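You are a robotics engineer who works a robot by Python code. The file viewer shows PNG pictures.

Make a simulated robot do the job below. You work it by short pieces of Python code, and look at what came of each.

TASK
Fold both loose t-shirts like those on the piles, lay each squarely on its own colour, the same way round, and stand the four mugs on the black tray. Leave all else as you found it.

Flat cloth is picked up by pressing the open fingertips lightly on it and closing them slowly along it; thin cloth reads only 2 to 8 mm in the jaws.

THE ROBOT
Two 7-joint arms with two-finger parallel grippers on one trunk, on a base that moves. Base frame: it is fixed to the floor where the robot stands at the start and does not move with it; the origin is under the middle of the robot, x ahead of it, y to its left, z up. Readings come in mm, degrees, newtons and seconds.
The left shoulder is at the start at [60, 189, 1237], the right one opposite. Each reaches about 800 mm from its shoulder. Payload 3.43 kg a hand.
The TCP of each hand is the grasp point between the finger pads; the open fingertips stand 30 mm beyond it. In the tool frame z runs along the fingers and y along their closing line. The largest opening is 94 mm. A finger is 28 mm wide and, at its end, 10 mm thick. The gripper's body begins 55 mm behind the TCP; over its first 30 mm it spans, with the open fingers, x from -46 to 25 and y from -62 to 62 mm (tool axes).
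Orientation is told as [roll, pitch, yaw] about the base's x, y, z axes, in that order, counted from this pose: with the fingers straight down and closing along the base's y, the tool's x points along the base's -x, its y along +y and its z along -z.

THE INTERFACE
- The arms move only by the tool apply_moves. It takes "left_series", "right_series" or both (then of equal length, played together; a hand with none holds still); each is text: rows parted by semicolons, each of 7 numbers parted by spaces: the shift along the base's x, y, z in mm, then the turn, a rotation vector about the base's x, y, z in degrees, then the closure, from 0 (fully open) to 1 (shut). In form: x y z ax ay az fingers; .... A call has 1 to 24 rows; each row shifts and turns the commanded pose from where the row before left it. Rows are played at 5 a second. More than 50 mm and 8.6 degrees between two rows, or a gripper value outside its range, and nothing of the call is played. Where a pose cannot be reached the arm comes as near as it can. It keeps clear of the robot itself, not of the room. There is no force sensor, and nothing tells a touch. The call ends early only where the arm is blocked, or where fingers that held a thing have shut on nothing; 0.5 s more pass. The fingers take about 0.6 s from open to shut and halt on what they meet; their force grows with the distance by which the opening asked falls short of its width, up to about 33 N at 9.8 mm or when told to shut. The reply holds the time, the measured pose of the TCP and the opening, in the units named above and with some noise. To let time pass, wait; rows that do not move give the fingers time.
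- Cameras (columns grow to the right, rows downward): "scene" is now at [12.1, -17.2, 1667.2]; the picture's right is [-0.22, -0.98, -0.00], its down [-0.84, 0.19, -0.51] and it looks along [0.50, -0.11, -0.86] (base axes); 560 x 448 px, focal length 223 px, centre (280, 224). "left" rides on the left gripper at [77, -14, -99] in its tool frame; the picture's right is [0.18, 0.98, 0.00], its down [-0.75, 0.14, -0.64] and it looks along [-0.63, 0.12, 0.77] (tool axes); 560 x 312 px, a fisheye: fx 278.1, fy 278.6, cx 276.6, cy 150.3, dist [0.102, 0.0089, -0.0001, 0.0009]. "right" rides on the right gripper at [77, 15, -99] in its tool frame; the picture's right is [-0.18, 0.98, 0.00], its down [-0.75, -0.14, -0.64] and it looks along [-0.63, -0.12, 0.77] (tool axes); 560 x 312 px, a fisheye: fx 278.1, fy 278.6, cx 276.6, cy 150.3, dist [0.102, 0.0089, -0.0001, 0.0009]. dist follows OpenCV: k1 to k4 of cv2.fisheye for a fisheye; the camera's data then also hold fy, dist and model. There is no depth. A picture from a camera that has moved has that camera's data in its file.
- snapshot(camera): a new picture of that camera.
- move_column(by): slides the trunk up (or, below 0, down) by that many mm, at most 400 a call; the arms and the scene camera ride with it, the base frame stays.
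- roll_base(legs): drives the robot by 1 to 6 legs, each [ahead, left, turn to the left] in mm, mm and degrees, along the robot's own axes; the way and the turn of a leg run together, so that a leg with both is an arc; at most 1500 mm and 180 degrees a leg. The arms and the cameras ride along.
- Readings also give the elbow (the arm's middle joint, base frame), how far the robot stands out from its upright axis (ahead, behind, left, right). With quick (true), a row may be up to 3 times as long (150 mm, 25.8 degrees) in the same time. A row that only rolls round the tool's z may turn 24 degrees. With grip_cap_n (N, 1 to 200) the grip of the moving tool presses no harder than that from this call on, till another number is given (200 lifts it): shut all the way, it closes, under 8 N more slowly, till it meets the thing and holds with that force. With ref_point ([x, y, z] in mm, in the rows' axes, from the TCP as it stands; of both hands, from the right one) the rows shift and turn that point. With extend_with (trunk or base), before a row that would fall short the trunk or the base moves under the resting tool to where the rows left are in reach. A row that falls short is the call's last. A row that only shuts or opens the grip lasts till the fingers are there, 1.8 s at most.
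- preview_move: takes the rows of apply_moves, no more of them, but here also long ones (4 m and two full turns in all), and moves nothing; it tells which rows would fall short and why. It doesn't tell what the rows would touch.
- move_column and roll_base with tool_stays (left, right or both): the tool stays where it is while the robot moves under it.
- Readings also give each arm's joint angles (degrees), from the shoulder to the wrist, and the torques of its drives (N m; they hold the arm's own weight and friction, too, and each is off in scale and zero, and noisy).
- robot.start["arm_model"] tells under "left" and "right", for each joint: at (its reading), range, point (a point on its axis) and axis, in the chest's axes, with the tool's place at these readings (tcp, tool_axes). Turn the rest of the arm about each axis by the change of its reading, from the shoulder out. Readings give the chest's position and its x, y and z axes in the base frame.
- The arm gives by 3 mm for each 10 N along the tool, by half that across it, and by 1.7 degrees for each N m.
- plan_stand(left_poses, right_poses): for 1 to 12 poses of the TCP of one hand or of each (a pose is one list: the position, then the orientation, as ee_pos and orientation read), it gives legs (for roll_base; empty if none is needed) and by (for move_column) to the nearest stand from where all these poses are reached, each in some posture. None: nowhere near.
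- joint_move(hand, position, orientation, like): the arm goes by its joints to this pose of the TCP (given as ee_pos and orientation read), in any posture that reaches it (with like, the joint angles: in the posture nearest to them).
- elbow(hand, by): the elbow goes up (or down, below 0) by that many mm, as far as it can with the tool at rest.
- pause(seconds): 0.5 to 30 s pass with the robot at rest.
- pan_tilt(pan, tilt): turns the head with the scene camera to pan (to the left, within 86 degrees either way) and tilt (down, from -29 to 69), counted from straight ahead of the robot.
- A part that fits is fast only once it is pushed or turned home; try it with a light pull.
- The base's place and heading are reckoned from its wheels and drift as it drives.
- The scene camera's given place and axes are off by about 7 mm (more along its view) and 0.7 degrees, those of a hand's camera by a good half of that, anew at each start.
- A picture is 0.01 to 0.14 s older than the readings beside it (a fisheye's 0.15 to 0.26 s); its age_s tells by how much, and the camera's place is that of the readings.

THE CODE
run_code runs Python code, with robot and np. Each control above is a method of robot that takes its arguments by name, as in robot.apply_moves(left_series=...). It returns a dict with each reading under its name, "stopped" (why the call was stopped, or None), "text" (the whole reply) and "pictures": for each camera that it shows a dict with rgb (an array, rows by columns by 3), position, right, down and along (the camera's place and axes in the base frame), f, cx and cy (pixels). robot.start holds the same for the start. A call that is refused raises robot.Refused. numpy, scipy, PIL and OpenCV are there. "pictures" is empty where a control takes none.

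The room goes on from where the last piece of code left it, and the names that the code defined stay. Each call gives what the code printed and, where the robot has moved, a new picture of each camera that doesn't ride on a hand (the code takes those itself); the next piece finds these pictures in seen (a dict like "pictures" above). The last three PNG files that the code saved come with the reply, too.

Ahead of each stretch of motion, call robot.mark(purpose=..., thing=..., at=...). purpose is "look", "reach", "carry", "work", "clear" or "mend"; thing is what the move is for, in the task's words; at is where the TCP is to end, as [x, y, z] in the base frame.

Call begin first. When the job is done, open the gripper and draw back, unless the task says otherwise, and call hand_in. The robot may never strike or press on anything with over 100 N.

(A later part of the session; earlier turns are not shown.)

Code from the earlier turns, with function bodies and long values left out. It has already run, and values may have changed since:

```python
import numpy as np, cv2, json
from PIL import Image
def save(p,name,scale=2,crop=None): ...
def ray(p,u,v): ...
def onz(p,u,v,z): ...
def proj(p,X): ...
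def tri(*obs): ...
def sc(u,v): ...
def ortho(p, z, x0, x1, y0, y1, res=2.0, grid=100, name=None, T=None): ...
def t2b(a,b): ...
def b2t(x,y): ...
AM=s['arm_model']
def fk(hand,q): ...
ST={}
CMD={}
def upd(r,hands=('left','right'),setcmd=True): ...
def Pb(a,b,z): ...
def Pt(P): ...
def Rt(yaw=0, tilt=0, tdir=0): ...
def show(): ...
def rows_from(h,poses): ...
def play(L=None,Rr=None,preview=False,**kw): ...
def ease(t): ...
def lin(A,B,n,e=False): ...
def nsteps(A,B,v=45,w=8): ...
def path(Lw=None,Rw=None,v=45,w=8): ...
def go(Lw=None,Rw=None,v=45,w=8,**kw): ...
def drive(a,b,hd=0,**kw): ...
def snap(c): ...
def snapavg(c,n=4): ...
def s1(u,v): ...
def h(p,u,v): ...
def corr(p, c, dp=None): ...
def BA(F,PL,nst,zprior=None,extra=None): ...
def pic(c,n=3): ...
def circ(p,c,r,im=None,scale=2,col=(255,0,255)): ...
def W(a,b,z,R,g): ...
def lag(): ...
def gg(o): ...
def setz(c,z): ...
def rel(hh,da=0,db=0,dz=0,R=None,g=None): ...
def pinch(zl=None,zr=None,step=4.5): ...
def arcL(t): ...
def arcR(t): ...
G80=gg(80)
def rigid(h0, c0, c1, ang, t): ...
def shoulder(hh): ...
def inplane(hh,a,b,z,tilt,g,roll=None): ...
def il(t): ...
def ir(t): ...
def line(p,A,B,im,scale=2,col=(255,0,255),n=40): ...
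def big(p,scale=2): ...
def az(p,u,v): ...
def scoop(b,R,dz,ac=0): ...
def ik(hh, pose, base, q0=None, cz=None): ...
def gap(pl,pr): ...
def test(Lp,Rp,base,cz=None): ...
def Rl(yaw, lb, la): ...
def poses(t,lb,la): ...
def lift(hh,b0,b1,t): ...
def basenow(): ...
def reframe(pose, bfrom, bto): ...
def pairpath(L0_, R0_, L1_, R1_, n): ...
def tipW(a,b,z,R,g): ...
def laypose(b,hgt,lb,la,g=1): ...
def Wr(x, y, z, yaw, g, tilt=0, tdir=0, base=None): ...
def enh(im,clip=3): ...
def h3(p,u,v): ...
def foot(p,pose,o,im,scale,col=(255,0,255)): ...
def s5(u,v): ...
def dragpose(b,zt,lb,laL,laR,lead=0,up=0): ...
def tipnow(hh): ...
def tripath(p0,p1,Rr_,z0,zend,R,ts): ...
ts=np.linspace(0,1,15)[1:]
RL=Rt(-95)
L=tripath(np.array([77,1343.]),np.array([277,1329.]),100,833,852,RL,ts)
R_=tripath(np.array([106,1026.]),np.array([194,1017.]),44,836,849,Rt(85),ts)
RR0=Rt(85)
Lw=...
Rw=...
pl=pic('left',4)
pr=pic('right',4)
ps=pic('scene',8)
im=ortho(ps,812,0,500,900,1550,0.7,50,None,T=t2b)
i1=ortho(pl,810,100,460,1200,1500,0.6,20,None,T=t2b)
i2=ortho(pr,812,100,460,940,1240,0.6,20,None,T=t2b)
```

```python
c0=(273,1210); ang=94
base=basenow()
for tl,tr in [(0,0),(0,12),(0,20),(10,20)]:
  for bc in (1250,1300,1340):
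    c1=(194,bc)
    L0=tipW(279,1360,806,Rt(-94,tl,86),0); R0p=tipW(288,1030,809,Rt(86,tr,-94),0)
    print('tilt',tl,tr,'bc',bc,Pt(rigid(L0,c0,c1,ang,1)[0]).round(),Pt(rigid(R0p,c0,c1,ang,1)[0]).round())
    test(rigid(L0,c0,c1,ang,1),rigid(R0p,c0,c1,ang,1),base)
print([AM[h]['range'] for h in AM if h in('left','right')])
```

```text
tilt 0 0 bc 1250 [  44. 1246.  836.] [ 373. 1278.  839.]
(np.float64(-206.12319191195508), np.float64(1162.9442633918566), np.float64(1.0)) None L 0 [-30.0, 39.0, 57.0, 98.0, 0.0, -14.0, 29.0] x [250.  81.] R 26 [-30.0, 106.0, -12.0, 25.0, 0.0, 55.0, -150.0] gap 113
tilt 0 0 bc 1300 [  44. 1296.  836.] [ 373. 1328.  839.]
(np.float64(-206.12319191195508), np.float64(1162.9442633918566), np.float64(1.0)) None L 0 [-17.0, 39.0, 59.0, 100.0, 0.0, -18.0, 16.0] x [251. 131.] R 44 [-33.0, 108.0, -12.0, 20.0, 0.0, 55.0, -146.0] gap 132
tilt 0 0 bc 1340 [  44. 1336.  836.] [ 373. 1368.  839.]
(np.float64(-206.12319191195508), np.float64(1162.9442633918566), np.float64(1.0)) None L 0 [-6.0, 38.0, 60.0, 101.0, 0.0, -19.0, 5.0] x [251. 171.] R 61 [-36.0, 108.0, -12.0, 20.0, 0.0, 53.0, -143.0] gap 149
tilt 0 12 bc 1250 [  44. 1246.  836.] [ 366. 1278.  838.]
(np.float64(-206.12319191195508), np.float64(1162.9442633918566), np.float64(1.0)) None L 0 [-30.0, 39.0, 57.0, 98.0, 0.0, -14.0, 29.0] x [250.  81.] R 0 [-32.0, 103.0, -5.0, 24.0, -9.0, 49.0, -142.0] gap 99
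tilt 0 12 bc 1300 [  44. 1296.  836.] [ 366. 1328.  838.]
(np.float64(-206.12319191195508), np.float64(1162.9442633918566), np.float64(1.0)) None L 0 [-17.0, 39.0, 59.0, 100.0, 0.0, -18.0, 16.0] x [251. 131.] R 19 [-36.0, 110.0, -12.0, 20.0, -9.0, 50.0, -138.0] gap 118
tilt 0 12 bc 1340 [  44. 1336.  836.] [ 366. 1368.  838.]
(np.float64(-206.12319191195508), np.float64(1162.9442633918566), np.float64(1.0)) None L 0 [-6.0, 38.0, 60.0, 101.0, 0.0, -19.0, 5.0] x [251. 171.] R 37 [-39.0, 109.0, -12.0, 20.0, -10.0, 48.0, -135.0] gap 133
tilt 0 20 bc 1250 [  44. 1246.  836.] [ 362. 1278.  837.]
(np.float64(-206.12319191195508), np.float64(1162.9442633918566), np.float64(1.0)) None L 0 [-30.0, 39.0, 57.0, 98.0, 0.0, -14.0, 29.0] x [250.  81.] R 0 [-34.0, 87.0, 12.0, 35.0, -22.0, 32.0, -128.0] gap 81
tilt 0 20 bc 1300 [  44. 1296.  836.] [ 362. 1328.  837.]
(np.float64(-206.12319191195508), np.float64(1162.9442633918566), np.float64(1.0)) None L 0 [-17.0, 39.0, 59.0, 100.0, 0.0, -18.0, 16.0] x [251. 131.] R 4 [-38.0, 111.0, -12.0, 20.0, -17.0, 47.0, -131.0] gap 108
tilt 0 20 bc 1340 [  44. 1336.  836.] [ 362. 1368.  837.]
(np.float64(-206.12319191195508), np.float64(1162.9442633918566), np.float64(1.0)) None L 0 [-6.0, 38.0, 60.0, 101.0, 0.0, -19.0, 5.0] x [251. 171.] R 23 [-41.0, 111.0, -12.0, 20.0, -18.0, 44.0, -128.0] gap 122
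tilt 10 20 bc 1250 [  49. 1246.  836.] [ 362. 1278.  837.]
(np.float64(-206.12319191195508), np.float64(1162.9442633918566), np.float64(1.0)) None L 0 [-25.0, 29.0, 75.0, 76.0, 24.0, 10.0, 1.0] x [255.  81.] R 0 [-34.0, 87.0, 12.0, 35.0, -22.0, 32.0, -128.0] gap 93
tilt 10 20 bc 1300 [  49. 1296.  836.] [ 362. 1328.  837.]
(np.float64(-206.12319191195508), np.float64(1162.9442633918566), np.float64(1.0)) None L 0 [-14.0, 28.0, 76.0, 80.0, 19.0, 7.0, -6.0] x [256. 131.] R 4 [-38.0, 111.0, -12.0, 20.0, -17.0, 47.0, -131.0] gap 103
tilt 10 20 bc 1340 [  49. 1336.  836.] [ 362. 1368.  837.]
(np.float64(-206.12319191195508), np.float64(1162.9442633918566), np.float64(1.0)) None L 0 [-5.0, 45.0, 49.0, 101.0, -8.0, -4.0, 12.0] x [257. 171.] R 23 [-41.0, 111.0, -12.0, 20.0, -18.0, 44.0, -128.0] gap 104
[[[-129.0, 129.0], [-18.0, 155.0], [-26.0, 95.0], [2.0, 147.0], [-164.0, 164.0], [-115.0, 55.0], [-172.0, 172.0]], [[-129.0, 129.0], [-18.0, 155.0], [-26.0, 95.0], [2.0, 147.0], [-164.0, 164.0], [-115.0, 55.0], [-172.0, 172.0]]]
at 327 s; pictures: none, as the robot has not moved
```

```python
L0=W(279,1360,836,Rt(-94),0); R0p=W(288,1030,839,Rt(86),0)
for phi in (30,35,40):
  for xy in [(455,0),(455,30),(470,20)]:
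    bf=(240-(xy[0]*np.cos(np.radians(phi+1))-xy[1]*np.sin(np.radians(phi+1))),1240-(xy[0]*np.sin(np.radians(phi+1))+xy[1]*np.cos(np.radians(phi+1))),phi+1)
    bf=tuple(round(float(v)) for v in bf)
    for a_ in (240,194):
        test(rigid(L0,c0,(a_,1240),94,1),rigid(R0p,c0,(a_,1240),94,1),bf)
```

```text
(-150, 1006, 31) None L 0 [-23.0, 44.0, 49.0, 90.0, 0.0, -3.0, -8.0] x [322.  76.] R 12 [-12.0, 104.0, -12.0, 30.0, 0.0, 55.0, -137.0] gap 198
(-150, 1006, 31) None L 0 [-22.0, 40.0, 55.0, 96.0, 0.0, -11.0, -9.0] x [283.  99.] R 0 [-16.0, 90.0, 6.0, 35.0, 0.0, 50.0, -134.0] gap 198
(-135, 980, 31) None L 0 [-18.0, 43.0, 51.0, 91.0, 0.0, -5.0, -14.0] x [323. 106.] R 17 [-15.0, 105.0, -12.0, 29.0, 0.0, 55.0, -134.0] gap 210
(-135, 980, 31) None L 0 [-15.0, 40.0, 56.0, 97.0, 0.0, -12.0, -16.0] x [283. 129.] R 0 [-19.0, 95.0, 1.0, 30.0, 0.0, 54.0, -131.0] gap 212
(-153, 981, 31) None L 0 [-19.0, 44.0, 48.0, 89.0, 1.0, -2.0, -13.0] x [338.  96.] R 24 [-14.0, 106.0, -12.0, 26.0, 0.0, 55.0, -135.0] gap 207
(-153, 981, 31) None L 0 [-16.0, 41.0, 54.0, 95.0, 0.0, -9.0, -15.0] x [298. 119.] R 5 [-17.0, 103.0, -12.0, 33.0, 0.0, 55.0, -132.0] gap 212
(-128, 973, 36) None L 0 [-21.0, 44.0, 49.0, 90.0, 1.0, -2.0, -16.0] x [329.  87.] R 6 [-11.0, 104.0, -12.0, 32.0, 0.0, 55.0, -133.0] gap 216
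(-128, 973, 36) None L 0 [-18.0, 41.0, 54.0, 95.0, 0.0, -10.0, -18.0] x [292. 114.] R 0 [-15.0, 86.0, 9.0, 38.0, 0.0, 47.0, -130.0] gap 217
(-110, 948, 36) None L 0 [-15.0, 43.0, 50.0, 91.0, 1.0, -4.0, -22.0] x [329. 118.] R 10 [-14.0, 104.0, -12.0, 31.0, 0.0, 55.0, -130.0] gap 227
(-110, 948, 36) None L 0 [-11.0, 40.0, 55.0, 96.0, 0.0, -11.0, -25.0] x [292. 145.] R 0 [-18.0, 90.0, 5.0, 34.0, 0.0, 50.0, -126.0] gap 232
(-128, 948, 36) None L 0 [-16.0, 45.0, 48.0, 89.0, 2.0, -1.0, -21.0] x [344. 107.] R 17 [-13.0, 105.0, -12.0, 28.0, 0.0, 55.0, -131.0] gap 224
(-128, 948, 36) None L 0 [-13.0, 41.0, 53.0, 94.0, 0.0, -9.0, -24.0] x [307. 134.] R 0 [-16.0, 100.0, -6.0, 32.0, 0.0, 55.0, -128.0] gap 231
(-103, 941, 41) None L 0 [-18.0, 44.0, 49.0, 89.0, 1.0, -2.0, -24.0] x [337.  98.] R 1 [-10.0, 102.0, -12.0, 34.0, 0.0, 55.0, -129.0] gap 233
(-103, 941, 41) None L 0 [-14.0, 41.0, 53.0, 95.0, 0.0, -9.0, -27.0] x [303. 128.] R 0 [-14.0, 83.0, 11.0, 41.0, 0.0, 45.0, -125.0] gap 237
(-84, 919, 41) None L 0 [-13.0, 43.0, 50.0, 90.0, 1.0, -3.0, -29.0] x [337. 127.] R 4 [-13.0, 103.0, -12.0, 33.0, 0.0, 55.0, -126.0] gap 243
(-84, 919, 41) None L 0 [-8.0, 41.0, 54.0, 95.0, 0.0, -10.0, -34.0] x [303. 157.] R 0 [-17.0, 87.0, 8.0, 38.0, 0.0, 47.0, -122.0] gap 250
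(-102, 917, 41) None L 0 [-14.0, 46.0, 45.0, 89.0, 2.0, -1.0, -30.0] x [352. 117.] R 11 [-11.0, 104.0, -12.0, 31.0, 0.0, 55.0, -128.0] gap 240
(-102, 917, 41) None L 0 [-9.0, 42.0, 52.0, 93.0, 0.0, -7.0, -32.0] x [318. 147.] R 0 [-15.0, 92.0, 3.0, 33.0, 0.0, 52.0, -124.0] gap 248
at 327 s; pictures: none, as the robot has not moved
```

```python
robot.mark(purpose='reach',thing='orange t-shirt, press on both ends of the strip',at=Pb(279,1360,836).round().tolist())
RLs=Rt(-94); RRs=Rt(86,1.7,-4)
go([W(282,1360,875,RLs,0),W(279,1360,848,RLs,0),W(279,1360,835.5,RLs,0)],[W(284,1030,878,RRs,0),W(288,1030,850,RRs,0),W(288,1030,837,RRs,0)],v=[40,20,6])
lag(); show()
pl=pic('left',4); pr=pic('right',4)
Image.fromarray(np.vstack([enh(big(pl),2),enh(big(pr),2)])).save('h.png')
```

```text
left lag [-0.2  0.3  0.2] tq [0.63, -20.98, -8.53, -0.78, 0.3, 0.08, 0.12]
right lag [-0.6 -0.2  0.6] tq [-0.22, -15.22, -7.04, -2.43, -0.1, 0.03, 0.06]
left tab [ 278.8 1360.3  835.7] [ -0.1  -0.  -93.9] open 93.8 q [-0.9, 65.8, 18.5, 76.8, -0.2, 18.8, -94.1]
right tab [ 287.4 1029.8  837.6] [-1.5 -0.2 85.9] open 94.1 q [-5.4, 59.6, 31.3, 68.2, -0.3, 19.3, -79.0]
base tab [-206.1 1162.9] 1.0 chest z 1240.3 t 328.6 stopped None out [550.0, 240.0, 290.0, 260.0]
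at 329 s; pictures: scene, h.png
```

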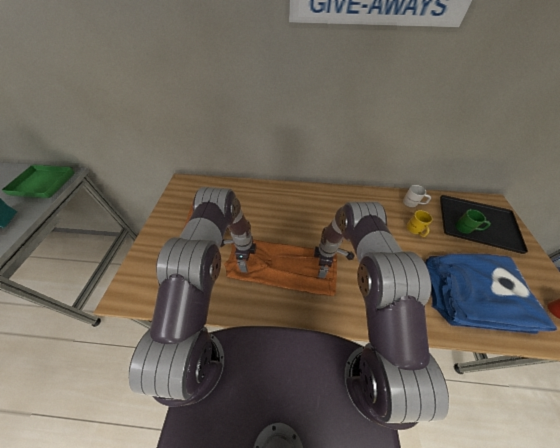

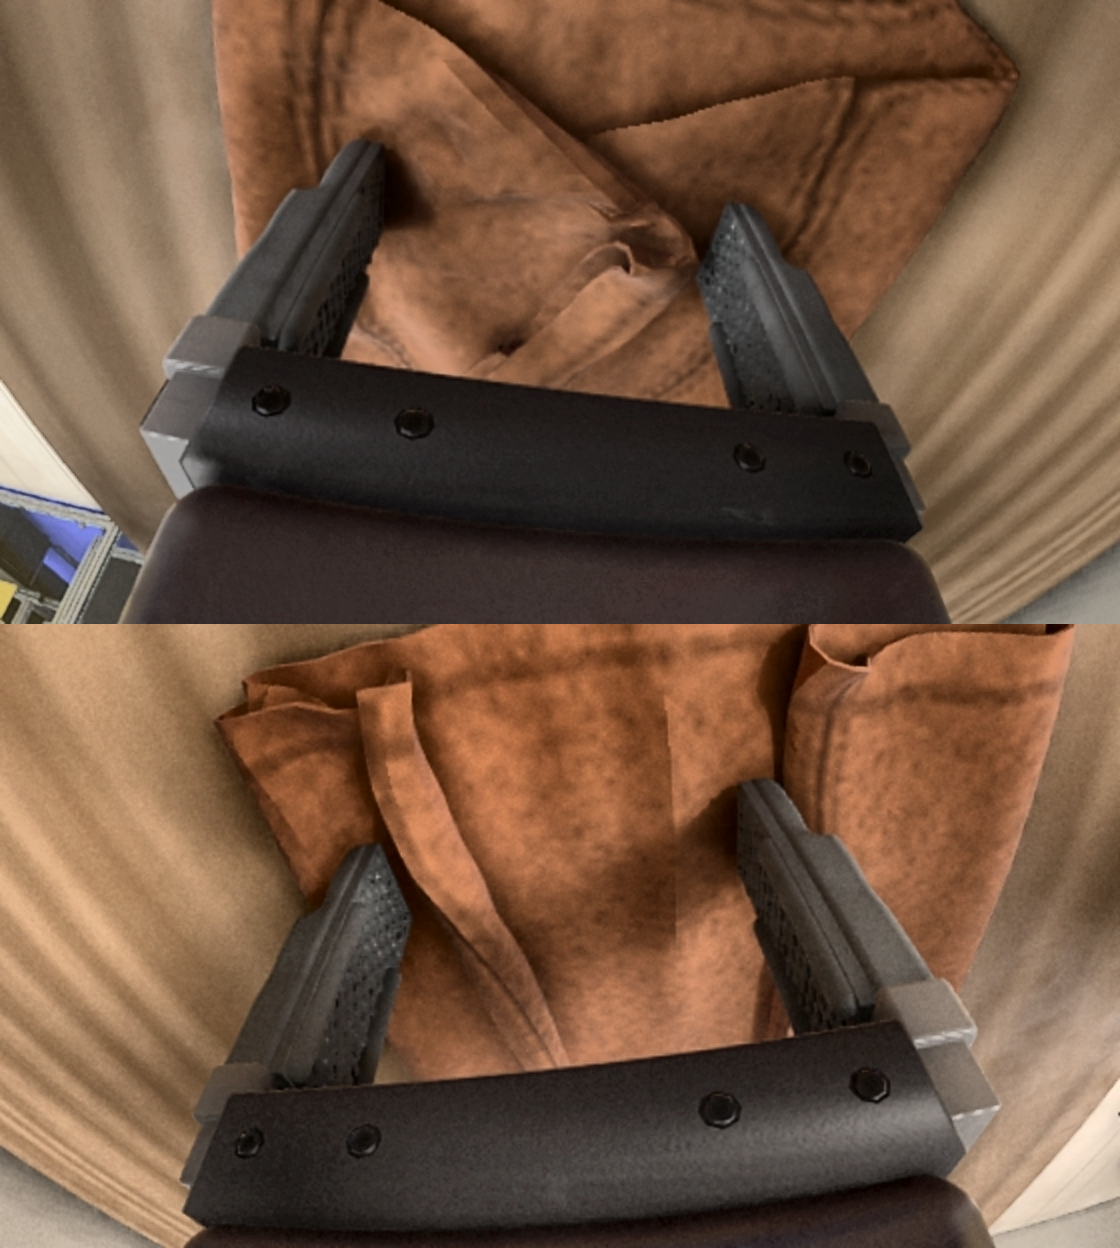

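```python
robot.mark(purpose='work',thing='orange t-shirt, turn the strip on the table',at=Pb(97,1252,833).round().tolist())
L0=W(279,1360,833.6,RLs,0); R0p=W(288,1030,835.6,RRs,0)
n=18; L=[L0];R_=[R0p]
for i in range(1,n+1):
    t=0.35*ease(i/n)+0.65*i/n
    l=rigid(L0,c0,(229,1180.5),64,t); r_=rigid(R0p,c0,(229,1180.5),64,t)
    l[0][2]-=0.8*t; r_[0][2]+=0.4*t
    L.append(l); R_.append(r_)
print(Pt(L[-1][0]),Pt(R_[-1][0]))
r=play(L,R_,preview=True)
if 'every row' in r['text']:
    play(L,R_); lag(); show()
    pl=pic('left',4); pr=pic('right',4); ps=pic('scene',6)
    Image.fromarray(np.vstack([enh(big(pl),2),enh(big(pr),2)])).save('h.png')
    im=ortho(ps,810,-100,550,900,1550,0.7,50,None,T=t2b); Image.fromarray(enh(im,2)).save('s.png')
```

```text
[  96.81111994 1251.6484363   832.8       ] [ 397.35849554 1115.07510427  836.        ]
every row is in reach
left lag [-0.2  0.5  1.3] tq [0.43, -13.44, -3.88, 2.41, 0.15, 0.46, 0.15]
right lag [-0.6 -1.4  2.5] tq [-1.42, -15.47, -6.97, -3.31, 0.41, -0.19, 0.06]
left tab [  96.6 1252.2  834.1] [  0.   -0.3 -30.1] open 93.6 q [-24.4, 55.9, 30.3, 106.7, -0.2, -13.2, -6.7]
right tab [ 396.7 1113.7  838.5] [ -1.5   0.2 149.8] open 94.1 q [-12.4, 97.2, -3.7, 34.2, 1.2, 51.1, -136.9]
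base tab [-206.1 1162.9] 1.0 chest z 1245.9 t 333.0 stopped None out [680.0, 240.0, 280.0, 270.0]
at 333 s; pictures: scene, h.png, s.png
```

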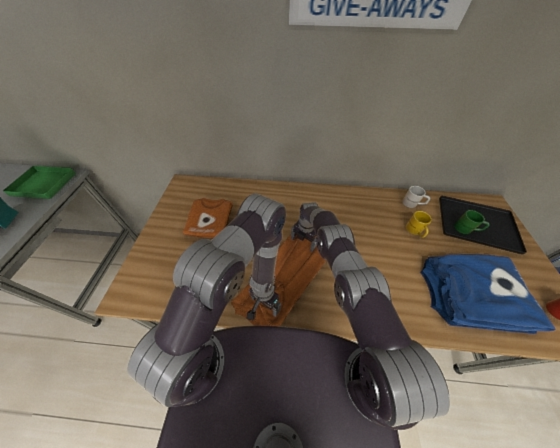

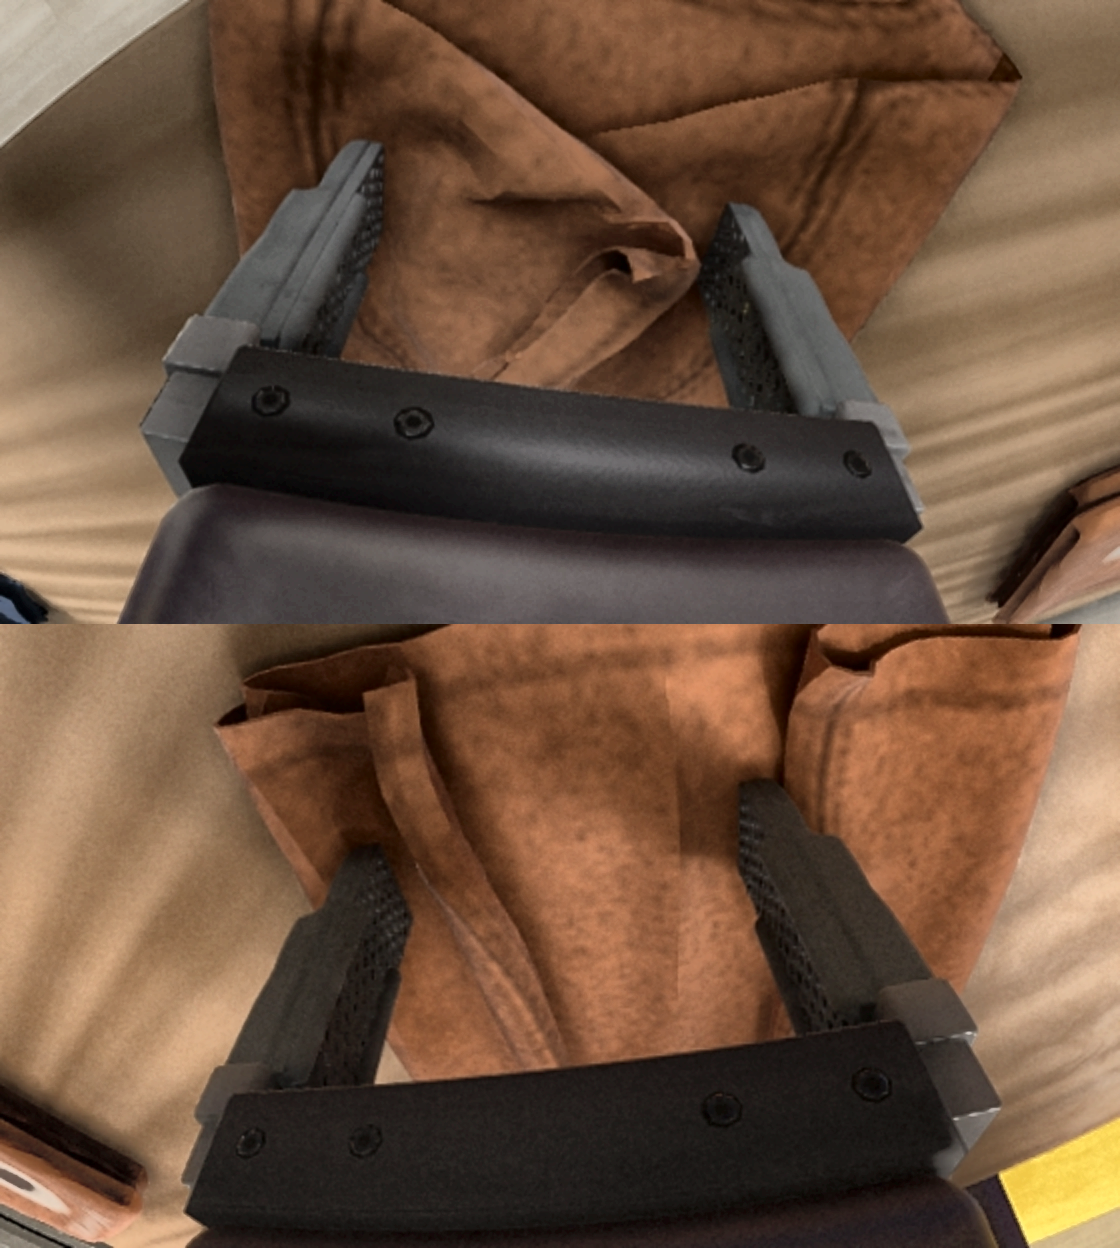

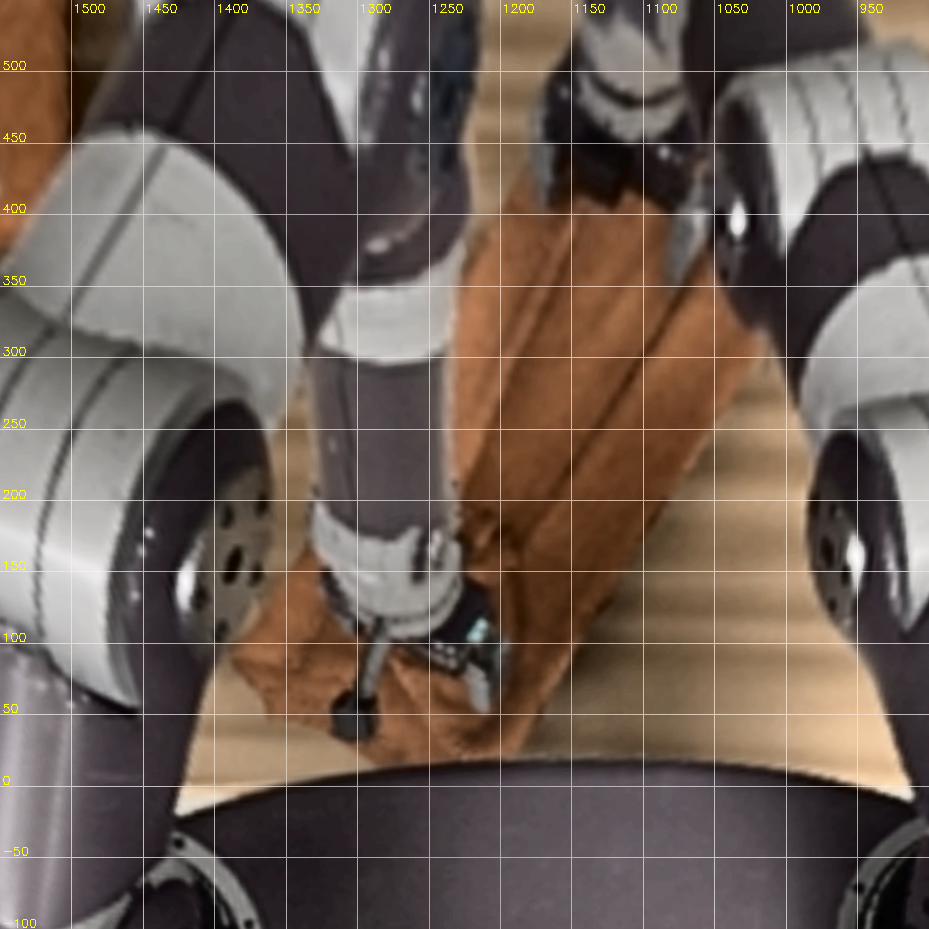

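```python
PS_A=pic('scene',12); PL_A=pl; PR_A=pr
robot.mark(purpose='work',thing='orange t-shirt, turn the strip on the table',at=Pb(65,1236,833).round().tolist())
b0=basenow(); kL=tuple(CMD['left']); kR=tuple(CMD['right'])
r=drive(-153,1007,31.0)
b1=basenow(); print(b1, r['stopped'])
eL=reframe(kL,b0,b1); eR=reframe(kR,b0,b1)
print(Pt(eL[0]).round(1),Pt(eR[0]).round(1))
show()
pl=pic('left',4); pr=pic('right',4); ps=pic('scene',10); PS_B=ps
Image.fromarray(np.vstack([enh(big(pl),2),enh(big(pr),2)])).save('h.png')
im=ortho(ps,806,-100,650,1000,1750,0.8,50,None,T=t2b); Image.fromarray(enh(im,2)).save('s.png')
im=ortho(pl,803,-80,200,1090,1390,0.4,20,None,T=t2b); Image.fromarray(im).save('o.png')
```

```text
(np.float64(-152.96139217680016), np.float64(1010.0389559335497), np.float64(32.400000000000006)) None
[  59.3 1243.6  832.8] [ 387.  1283.7  836. ]
left tab [  63.4 1240.3  834.3] [-0.1 -0.3  1.2] open 93.8 q [-24.6, 55.8, 30.3, 106.7, -0.4, -13.1, -6.4]
right tab [ 391.5 1279.2  838.5] [  -1.4    0.2 -178.7] open 94.1 q [-12.4, 97.2, -3.7, 34.2, 1.1, 51.1, -136.9]
base tab [-153. 1010.] 32.4 chest z 1245.8 t 334.9 stopped None out [680.0, 260.0, 280.0, 270.0]
at 335 s; pictures: scene, h.png, s.png, o.png
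```

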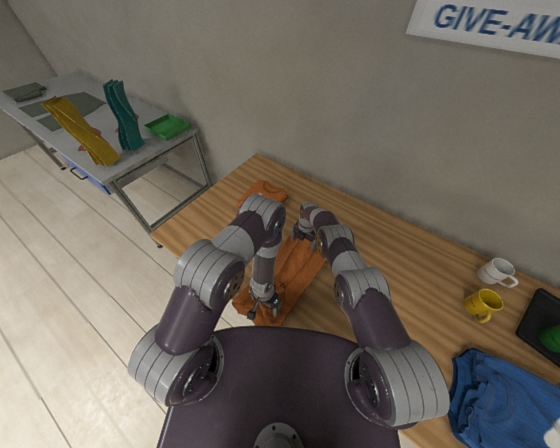

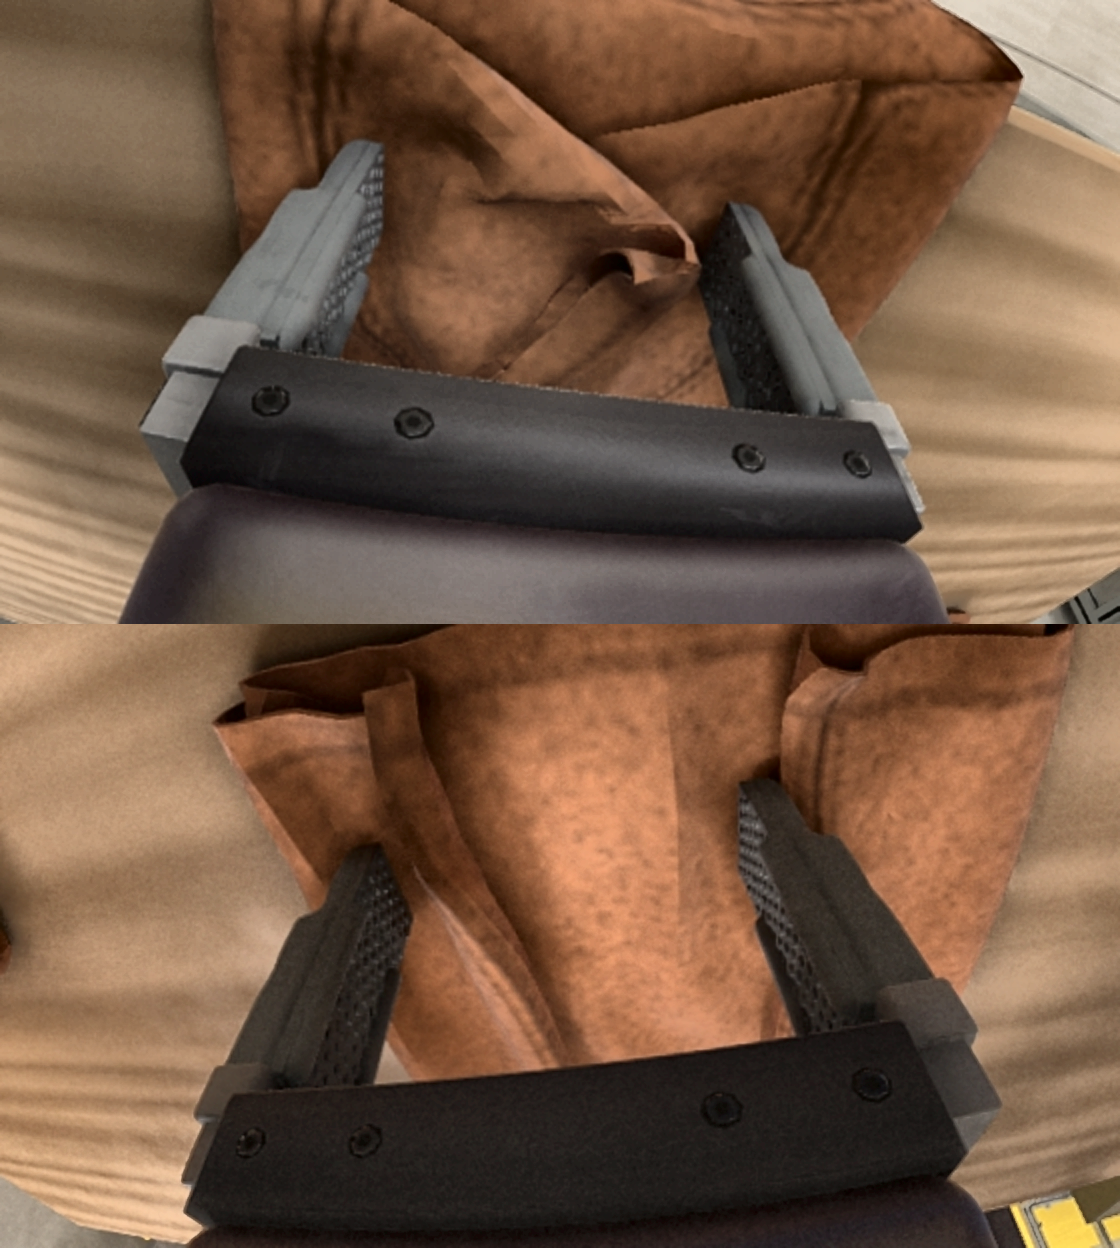

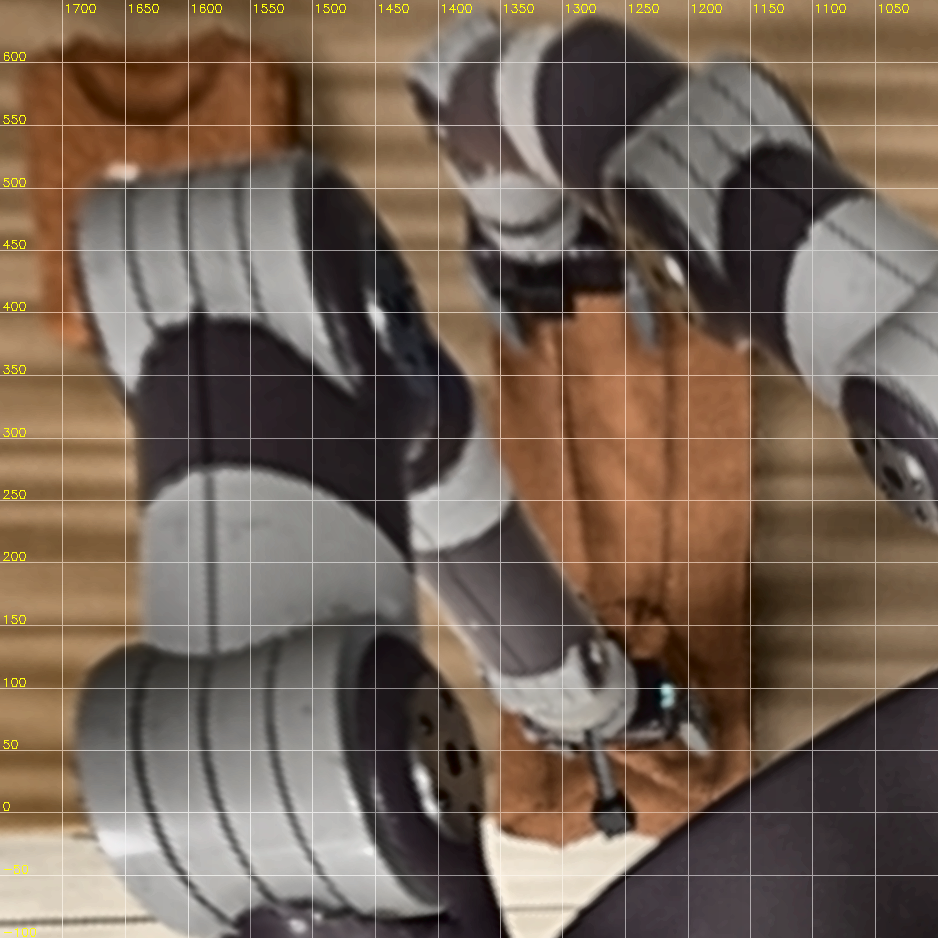

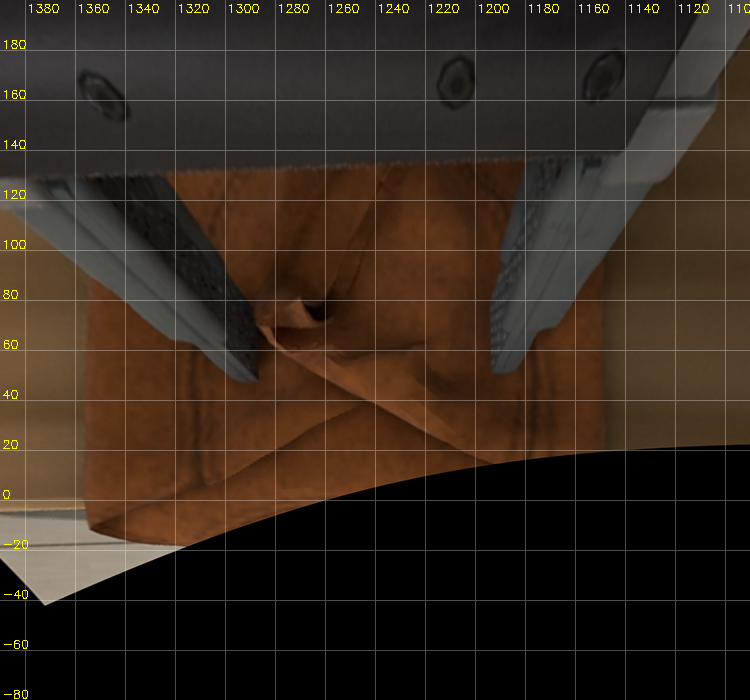

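```python
robot.mark(purpose='work',thing='orange t-shirt, slide the shoulders over the table edge',at=Pb(33,1238,833).round().tolist())
L0=(np.r_[CMD['left'][0][:2],832.8],CMD['left'][1],0); R0p=(np.r_[CMD['right'][0][:2],836.2],CMD['right'][1],0)
cc=(215,1252)
L=[rigid(L0,cc,(185,1252),1.0,t) for t in (0.2,0.5,0.8,1)]; R_=[rigid(R0p,cc,(185,1252),1.0,t) for t in (0.2,0.5,0.8,1)]
play(L,R_); lag()
pl=pic('left',4)
im=ortho(pl,803,-80,200,1090,1390,0.4,20,None,T=t2b); Image.fromarray(im).save('o.png')
save(enh(pl['rgb'],2),'h.png',2)
# where would the hem pinch be?
for bs in [(-185,1254,0),(-170,1254,0)]:
    for yl,yr in [(-90,90)]:
        test(W(400,1254+76,836,Rt(yl),0),W(400,1254-76,839,Rt(yr),0),bs)
for bs in [(-290,1254,0),(-320,1254,0)]:
    test(W(-10,1254+76,836,Rt(-90),0),W(-10,1254-76,839,Rt(90),0),bs)
    test(W(195,1254+76,1035,Rt(-90,10,0),0),W(195,1254-76,1039,Rt(90,10,0),0),bs)
```

```text
left lag [1.5 0.1 1.6] tq [0.52, -14.44, -3.3, 3.24, 0.33, 0.41, 0.15]
right lag [1.8 0.2 2.3] tq [-1.09, -16.28, -6.76, -2.63, 0.25, 0.22, 0.1]
(-185, 1254, 0) None L 0 [-12.0, 89.0, 7.0, 36.0, -0.0, 48.0, -78.0] x [583.  79.] R 0 [-12.0, 89.0, 7.0, 36.0, 0.0, 48.0, -78.0] gap 152
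(-170, 1254, 0) None L 0 [-12.0, 83.0, 12.0, 42.0, -0.0, 43.0, -78.0] x [568.  79.] R 0 [-13.0, 83.0, 12.0, 42.0, 0.0, 43.0, -77.0] gap 152
(-290, 1254, 0) None L 0 [-27.0, 42.0, 54.0, 94.0, 0.0, -10.0, -63.0] x [278.  78.] R 0 [-27.0, 41.0, 54.0, 95.0, -1.0, -10.0, -62.0] gap 123
(-290, 1254, 0) None L 0 [-16.0, 27.0, 32.0, 87.0, -7.0, 25.0, -68.0] x [483.  79.] R 0 [-16.0, 26.0, 32.0, 87.0, -6.0, 25.0, -68.0] gap 152
(-320, 1254, 0) None L 0 [-24.0, 44.0, 51.0, 91.0, 0.0, -5.0, -66.0] x [308.  78.] R 0 [-25.0, 43.0, 51.0, 91.0, -1.0, -5.0, -64.0] gap 138
(-320, 1254, 0) None L 0 [-15.0, 32.0, 29.0, 81.0, -5.0, 29.0, -71.0] x [513.  79.] R 0 [-15.0, 32.0, 29.0, 81.0, -5.0, 29.0, -70.0] gap 152
at 337 s; pictures: scene, o.png, h.png
```

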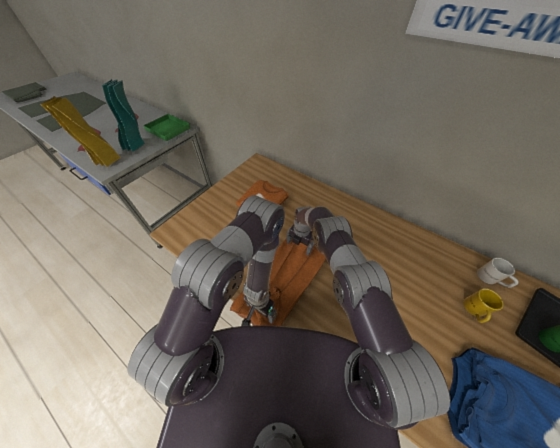

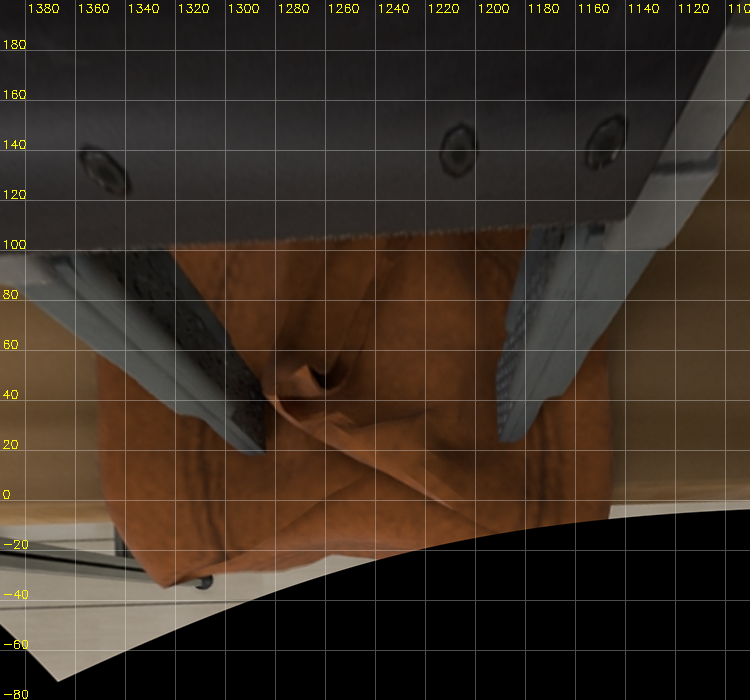

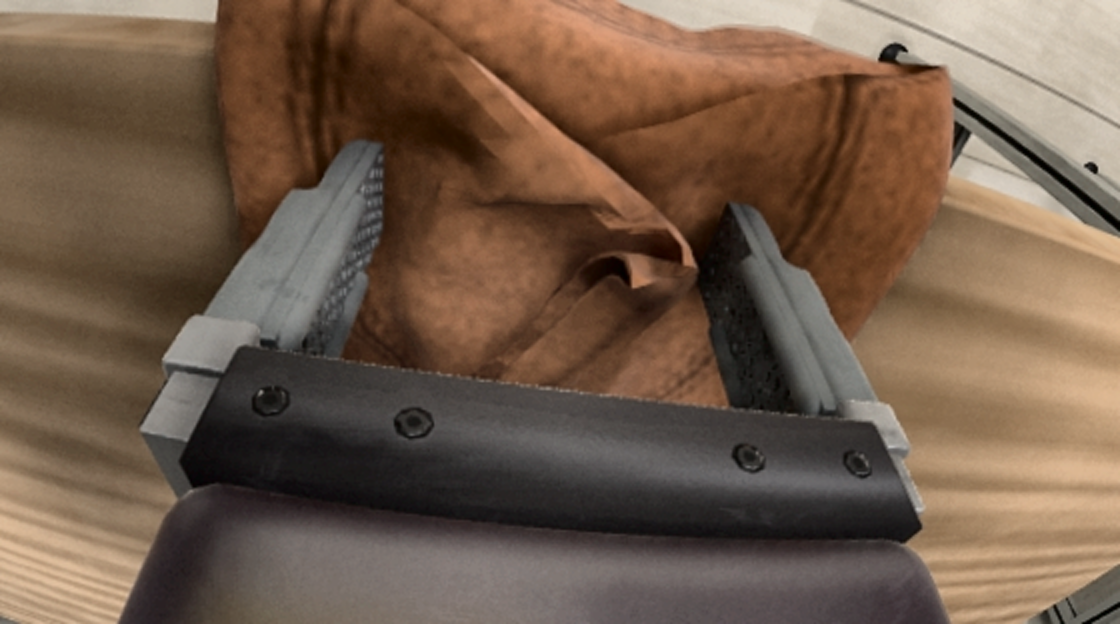

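```python
robot.mark(purpose='reach',thing='orange t-shirt, hem corners',at=Pb(405,1330,836).round().tolist())
Lw=[rel('left',0,0,35),Wr(400,130,900,-60,gg(60)),Wr(530,78,895,-90,gg(36))]
Rw=[rel('right',-8,-8,35),Wr(540,-115,900,120,gg(60)),Wr(530,-78,898,90,gg(36))]
r=go(Lw,Rw,v=[25,45,45],preview=True)
if 'every row' in r['text']:
    go(Lw,Rw,v=[25,45,45])
    r=drive(-172,1250,1.0); show()
    pl=pic('left',5); pr=pic('right',5); ps=pic('scene',12); PS_C=ps
    Image.fromarray(np.vstack([enh(big(pl),2),enh(big(pr),2)])).save('h.png')
    im=ortho(ps,806,-100,650,1000,1750,0.8,50,None,T=t2b); Image.fromarray(enh(im,2)).save('s.png')
    i1=ortho(pl,808,200,480,1120,1400,0.5,20,None,T=t2b); i2=ortho(pr,811,200,480,1120,1400,0.5,20,None,T=t2b)
    Image.fromarray(np.hstack([i1,i2])).save('o.png')
```

```text
every row is in reach
left tab [ 357.7 1334.4  895.9] [  0.1   0.1 -89.7] open 36.2 q [-13.6, 67.6, 6.5, 75.0, -0.1, 30.7, -76.5]
right tab [ 359.1 1178.1  898. ] [-0.1 -0.1 90.3] open 36.5 q [-13.2, 64.1, 13.1, 71.1, 0.0, 31.5, -76.6]
base tab [-166.6 1254.3] 0.6 chest z 1245.7 t 341.6 stopped None out [570.0, 250.0, 270.0, 270.0]
at 342 s; pictures: scene, h.png, s.png, o.png
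```

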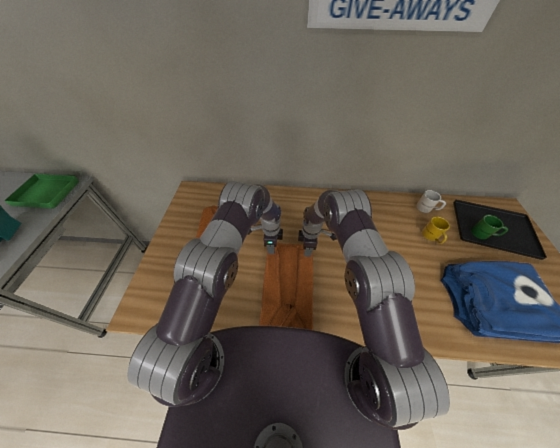

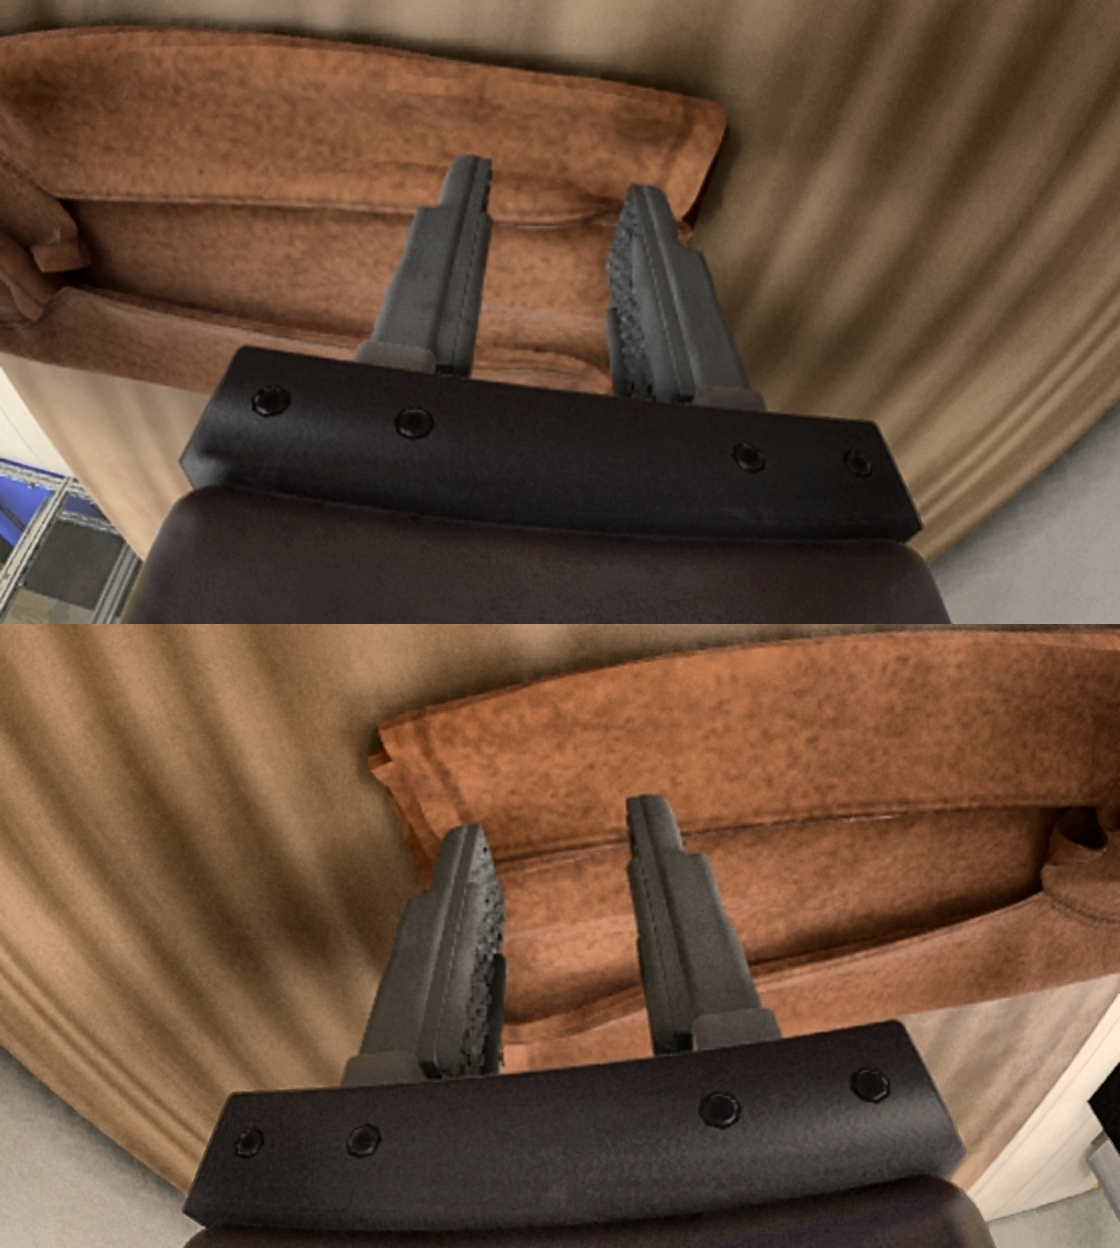

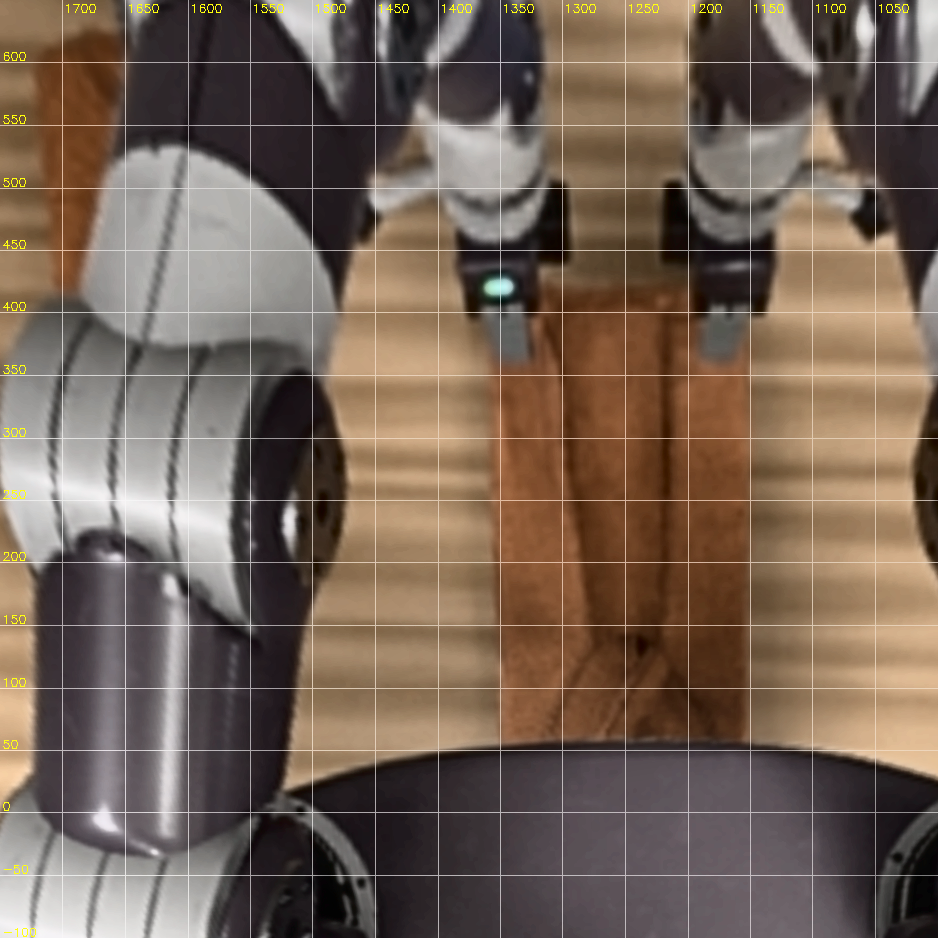

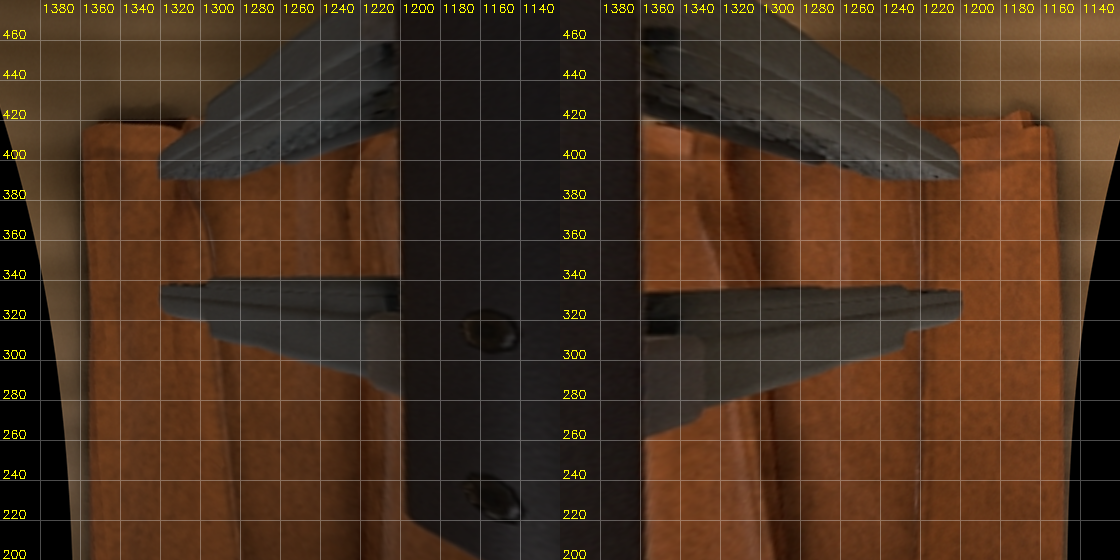

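```python
for tl in (6,5,4,3):
    RLh=Rt(-90,tl,180); RRh=Rt(90,tl,180)
    test(tipW(405,1334,803,RLh,gg(36)),tipW(407,1183,806,RRh,gg(36)),basenow())
tl=5; RLh=Rt(-90,tl,180); RRh=Rt(90,tl,180)
Lw=[tipW(402,1334,832,Rt(-90,2,180),gg(36)),tipW(405,1334,812,RLh,gg(36)),tipW(405,1334,802,RLh,gg(36))]
Rw=[tipW(404,1183,835,Rt(90,2,180),gg(36)),tipW(407,1183,815,RRh,gg(36)),tipW(407,1183,805,RRh,gg(36))]
r=go(Lw,Rw,v=[30,20,6],preview=True)
if 'every row' in r['text']:
    go(Lw,Rw,v=[30,20,6]); lag(); show()
    pl=pic('left',5); pr=pic('right',5)
    Image.fromarray(np.vstack([enh(big(pl),2),enh(big(pr),2)])).save('h.png')
```

```text
(np.float64(-166.5956845104372), np.float64(1254.3107022992742), np.float64(0.6000000000000014)) None L 3 [-12.0, 101.0, -12.0, 41.0, 1.0, 55.0, -79.0] x [572.  77.] R 3 [-12.0, 100.0, -12.0, 42.0, 2.0, 55.0, -79.0] gap 152
(np.float64(-166.5956845104372), np.float64(1254.3107022992742), np.float64(0.6000000000000014)) None L 0 [-12.0, 100.0, -9.0, 40.0, 1.0, 55.0, -79.0] x [573.  76.] R 0 [-12.0, 97.0, -6.0, 38.0, 1.0, 55.0, -78.0] gap 151
(np.float64(-166.5956845104372), np.float64(1254.3107022992742), np.float64(0.6000000000000014)) None L 0 [-12.0, 93.0, 4.0, 33.0, 1.0, 54.0, -79.0] x [573.  76.] R 0 [-12.0, 92.0, 5.0, 34.0, 1.0, 54.0, -78.0] gap 151
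(np.float64(-166.5956845104372), np.float64(1254.3107022992742), np.float64(0.6000000000000014)) None L 0 [-12.0, 90.0, 6.0, 35.0, 1.0, 51.0, -79.0] x [572.  76.] R 0 [-12.0, 90.0, 6.0, 36.0, 1.0, 51.0, -78.0] gap 151
every row is in reach
left lag [0.9 1.  1.7] tq [0.47, -22.53, -9.91, -2.13, 0.41, 0.09, 0.11]
right lag [1.2 1.4 2.4] tq [-0.42, -16.53, -7.9, -3.62, -0.02, 0.04, 0.02]
left tab [ 408.5 1335.   833.6] [ -5.   -0.1 -90. ] open 36.2 q [-12.0, 95.5, -5.3, 39.9, 1.3, 54.7, -79.4]
right tab [ 410.8 1184.4  837.3] [ 5.   0.2 89.9] open 36.3 q [-12.1, 94.3, -3.3, 38.8, 1.1, 55.2, -78.0]
base tab [-166.6 1254.3] 0.6 chest z 1237.4 t 343.1 stopped None out [640.0, 240.0, 270.0, 270.0]
at 343 s; pictures: scene, h.png
```

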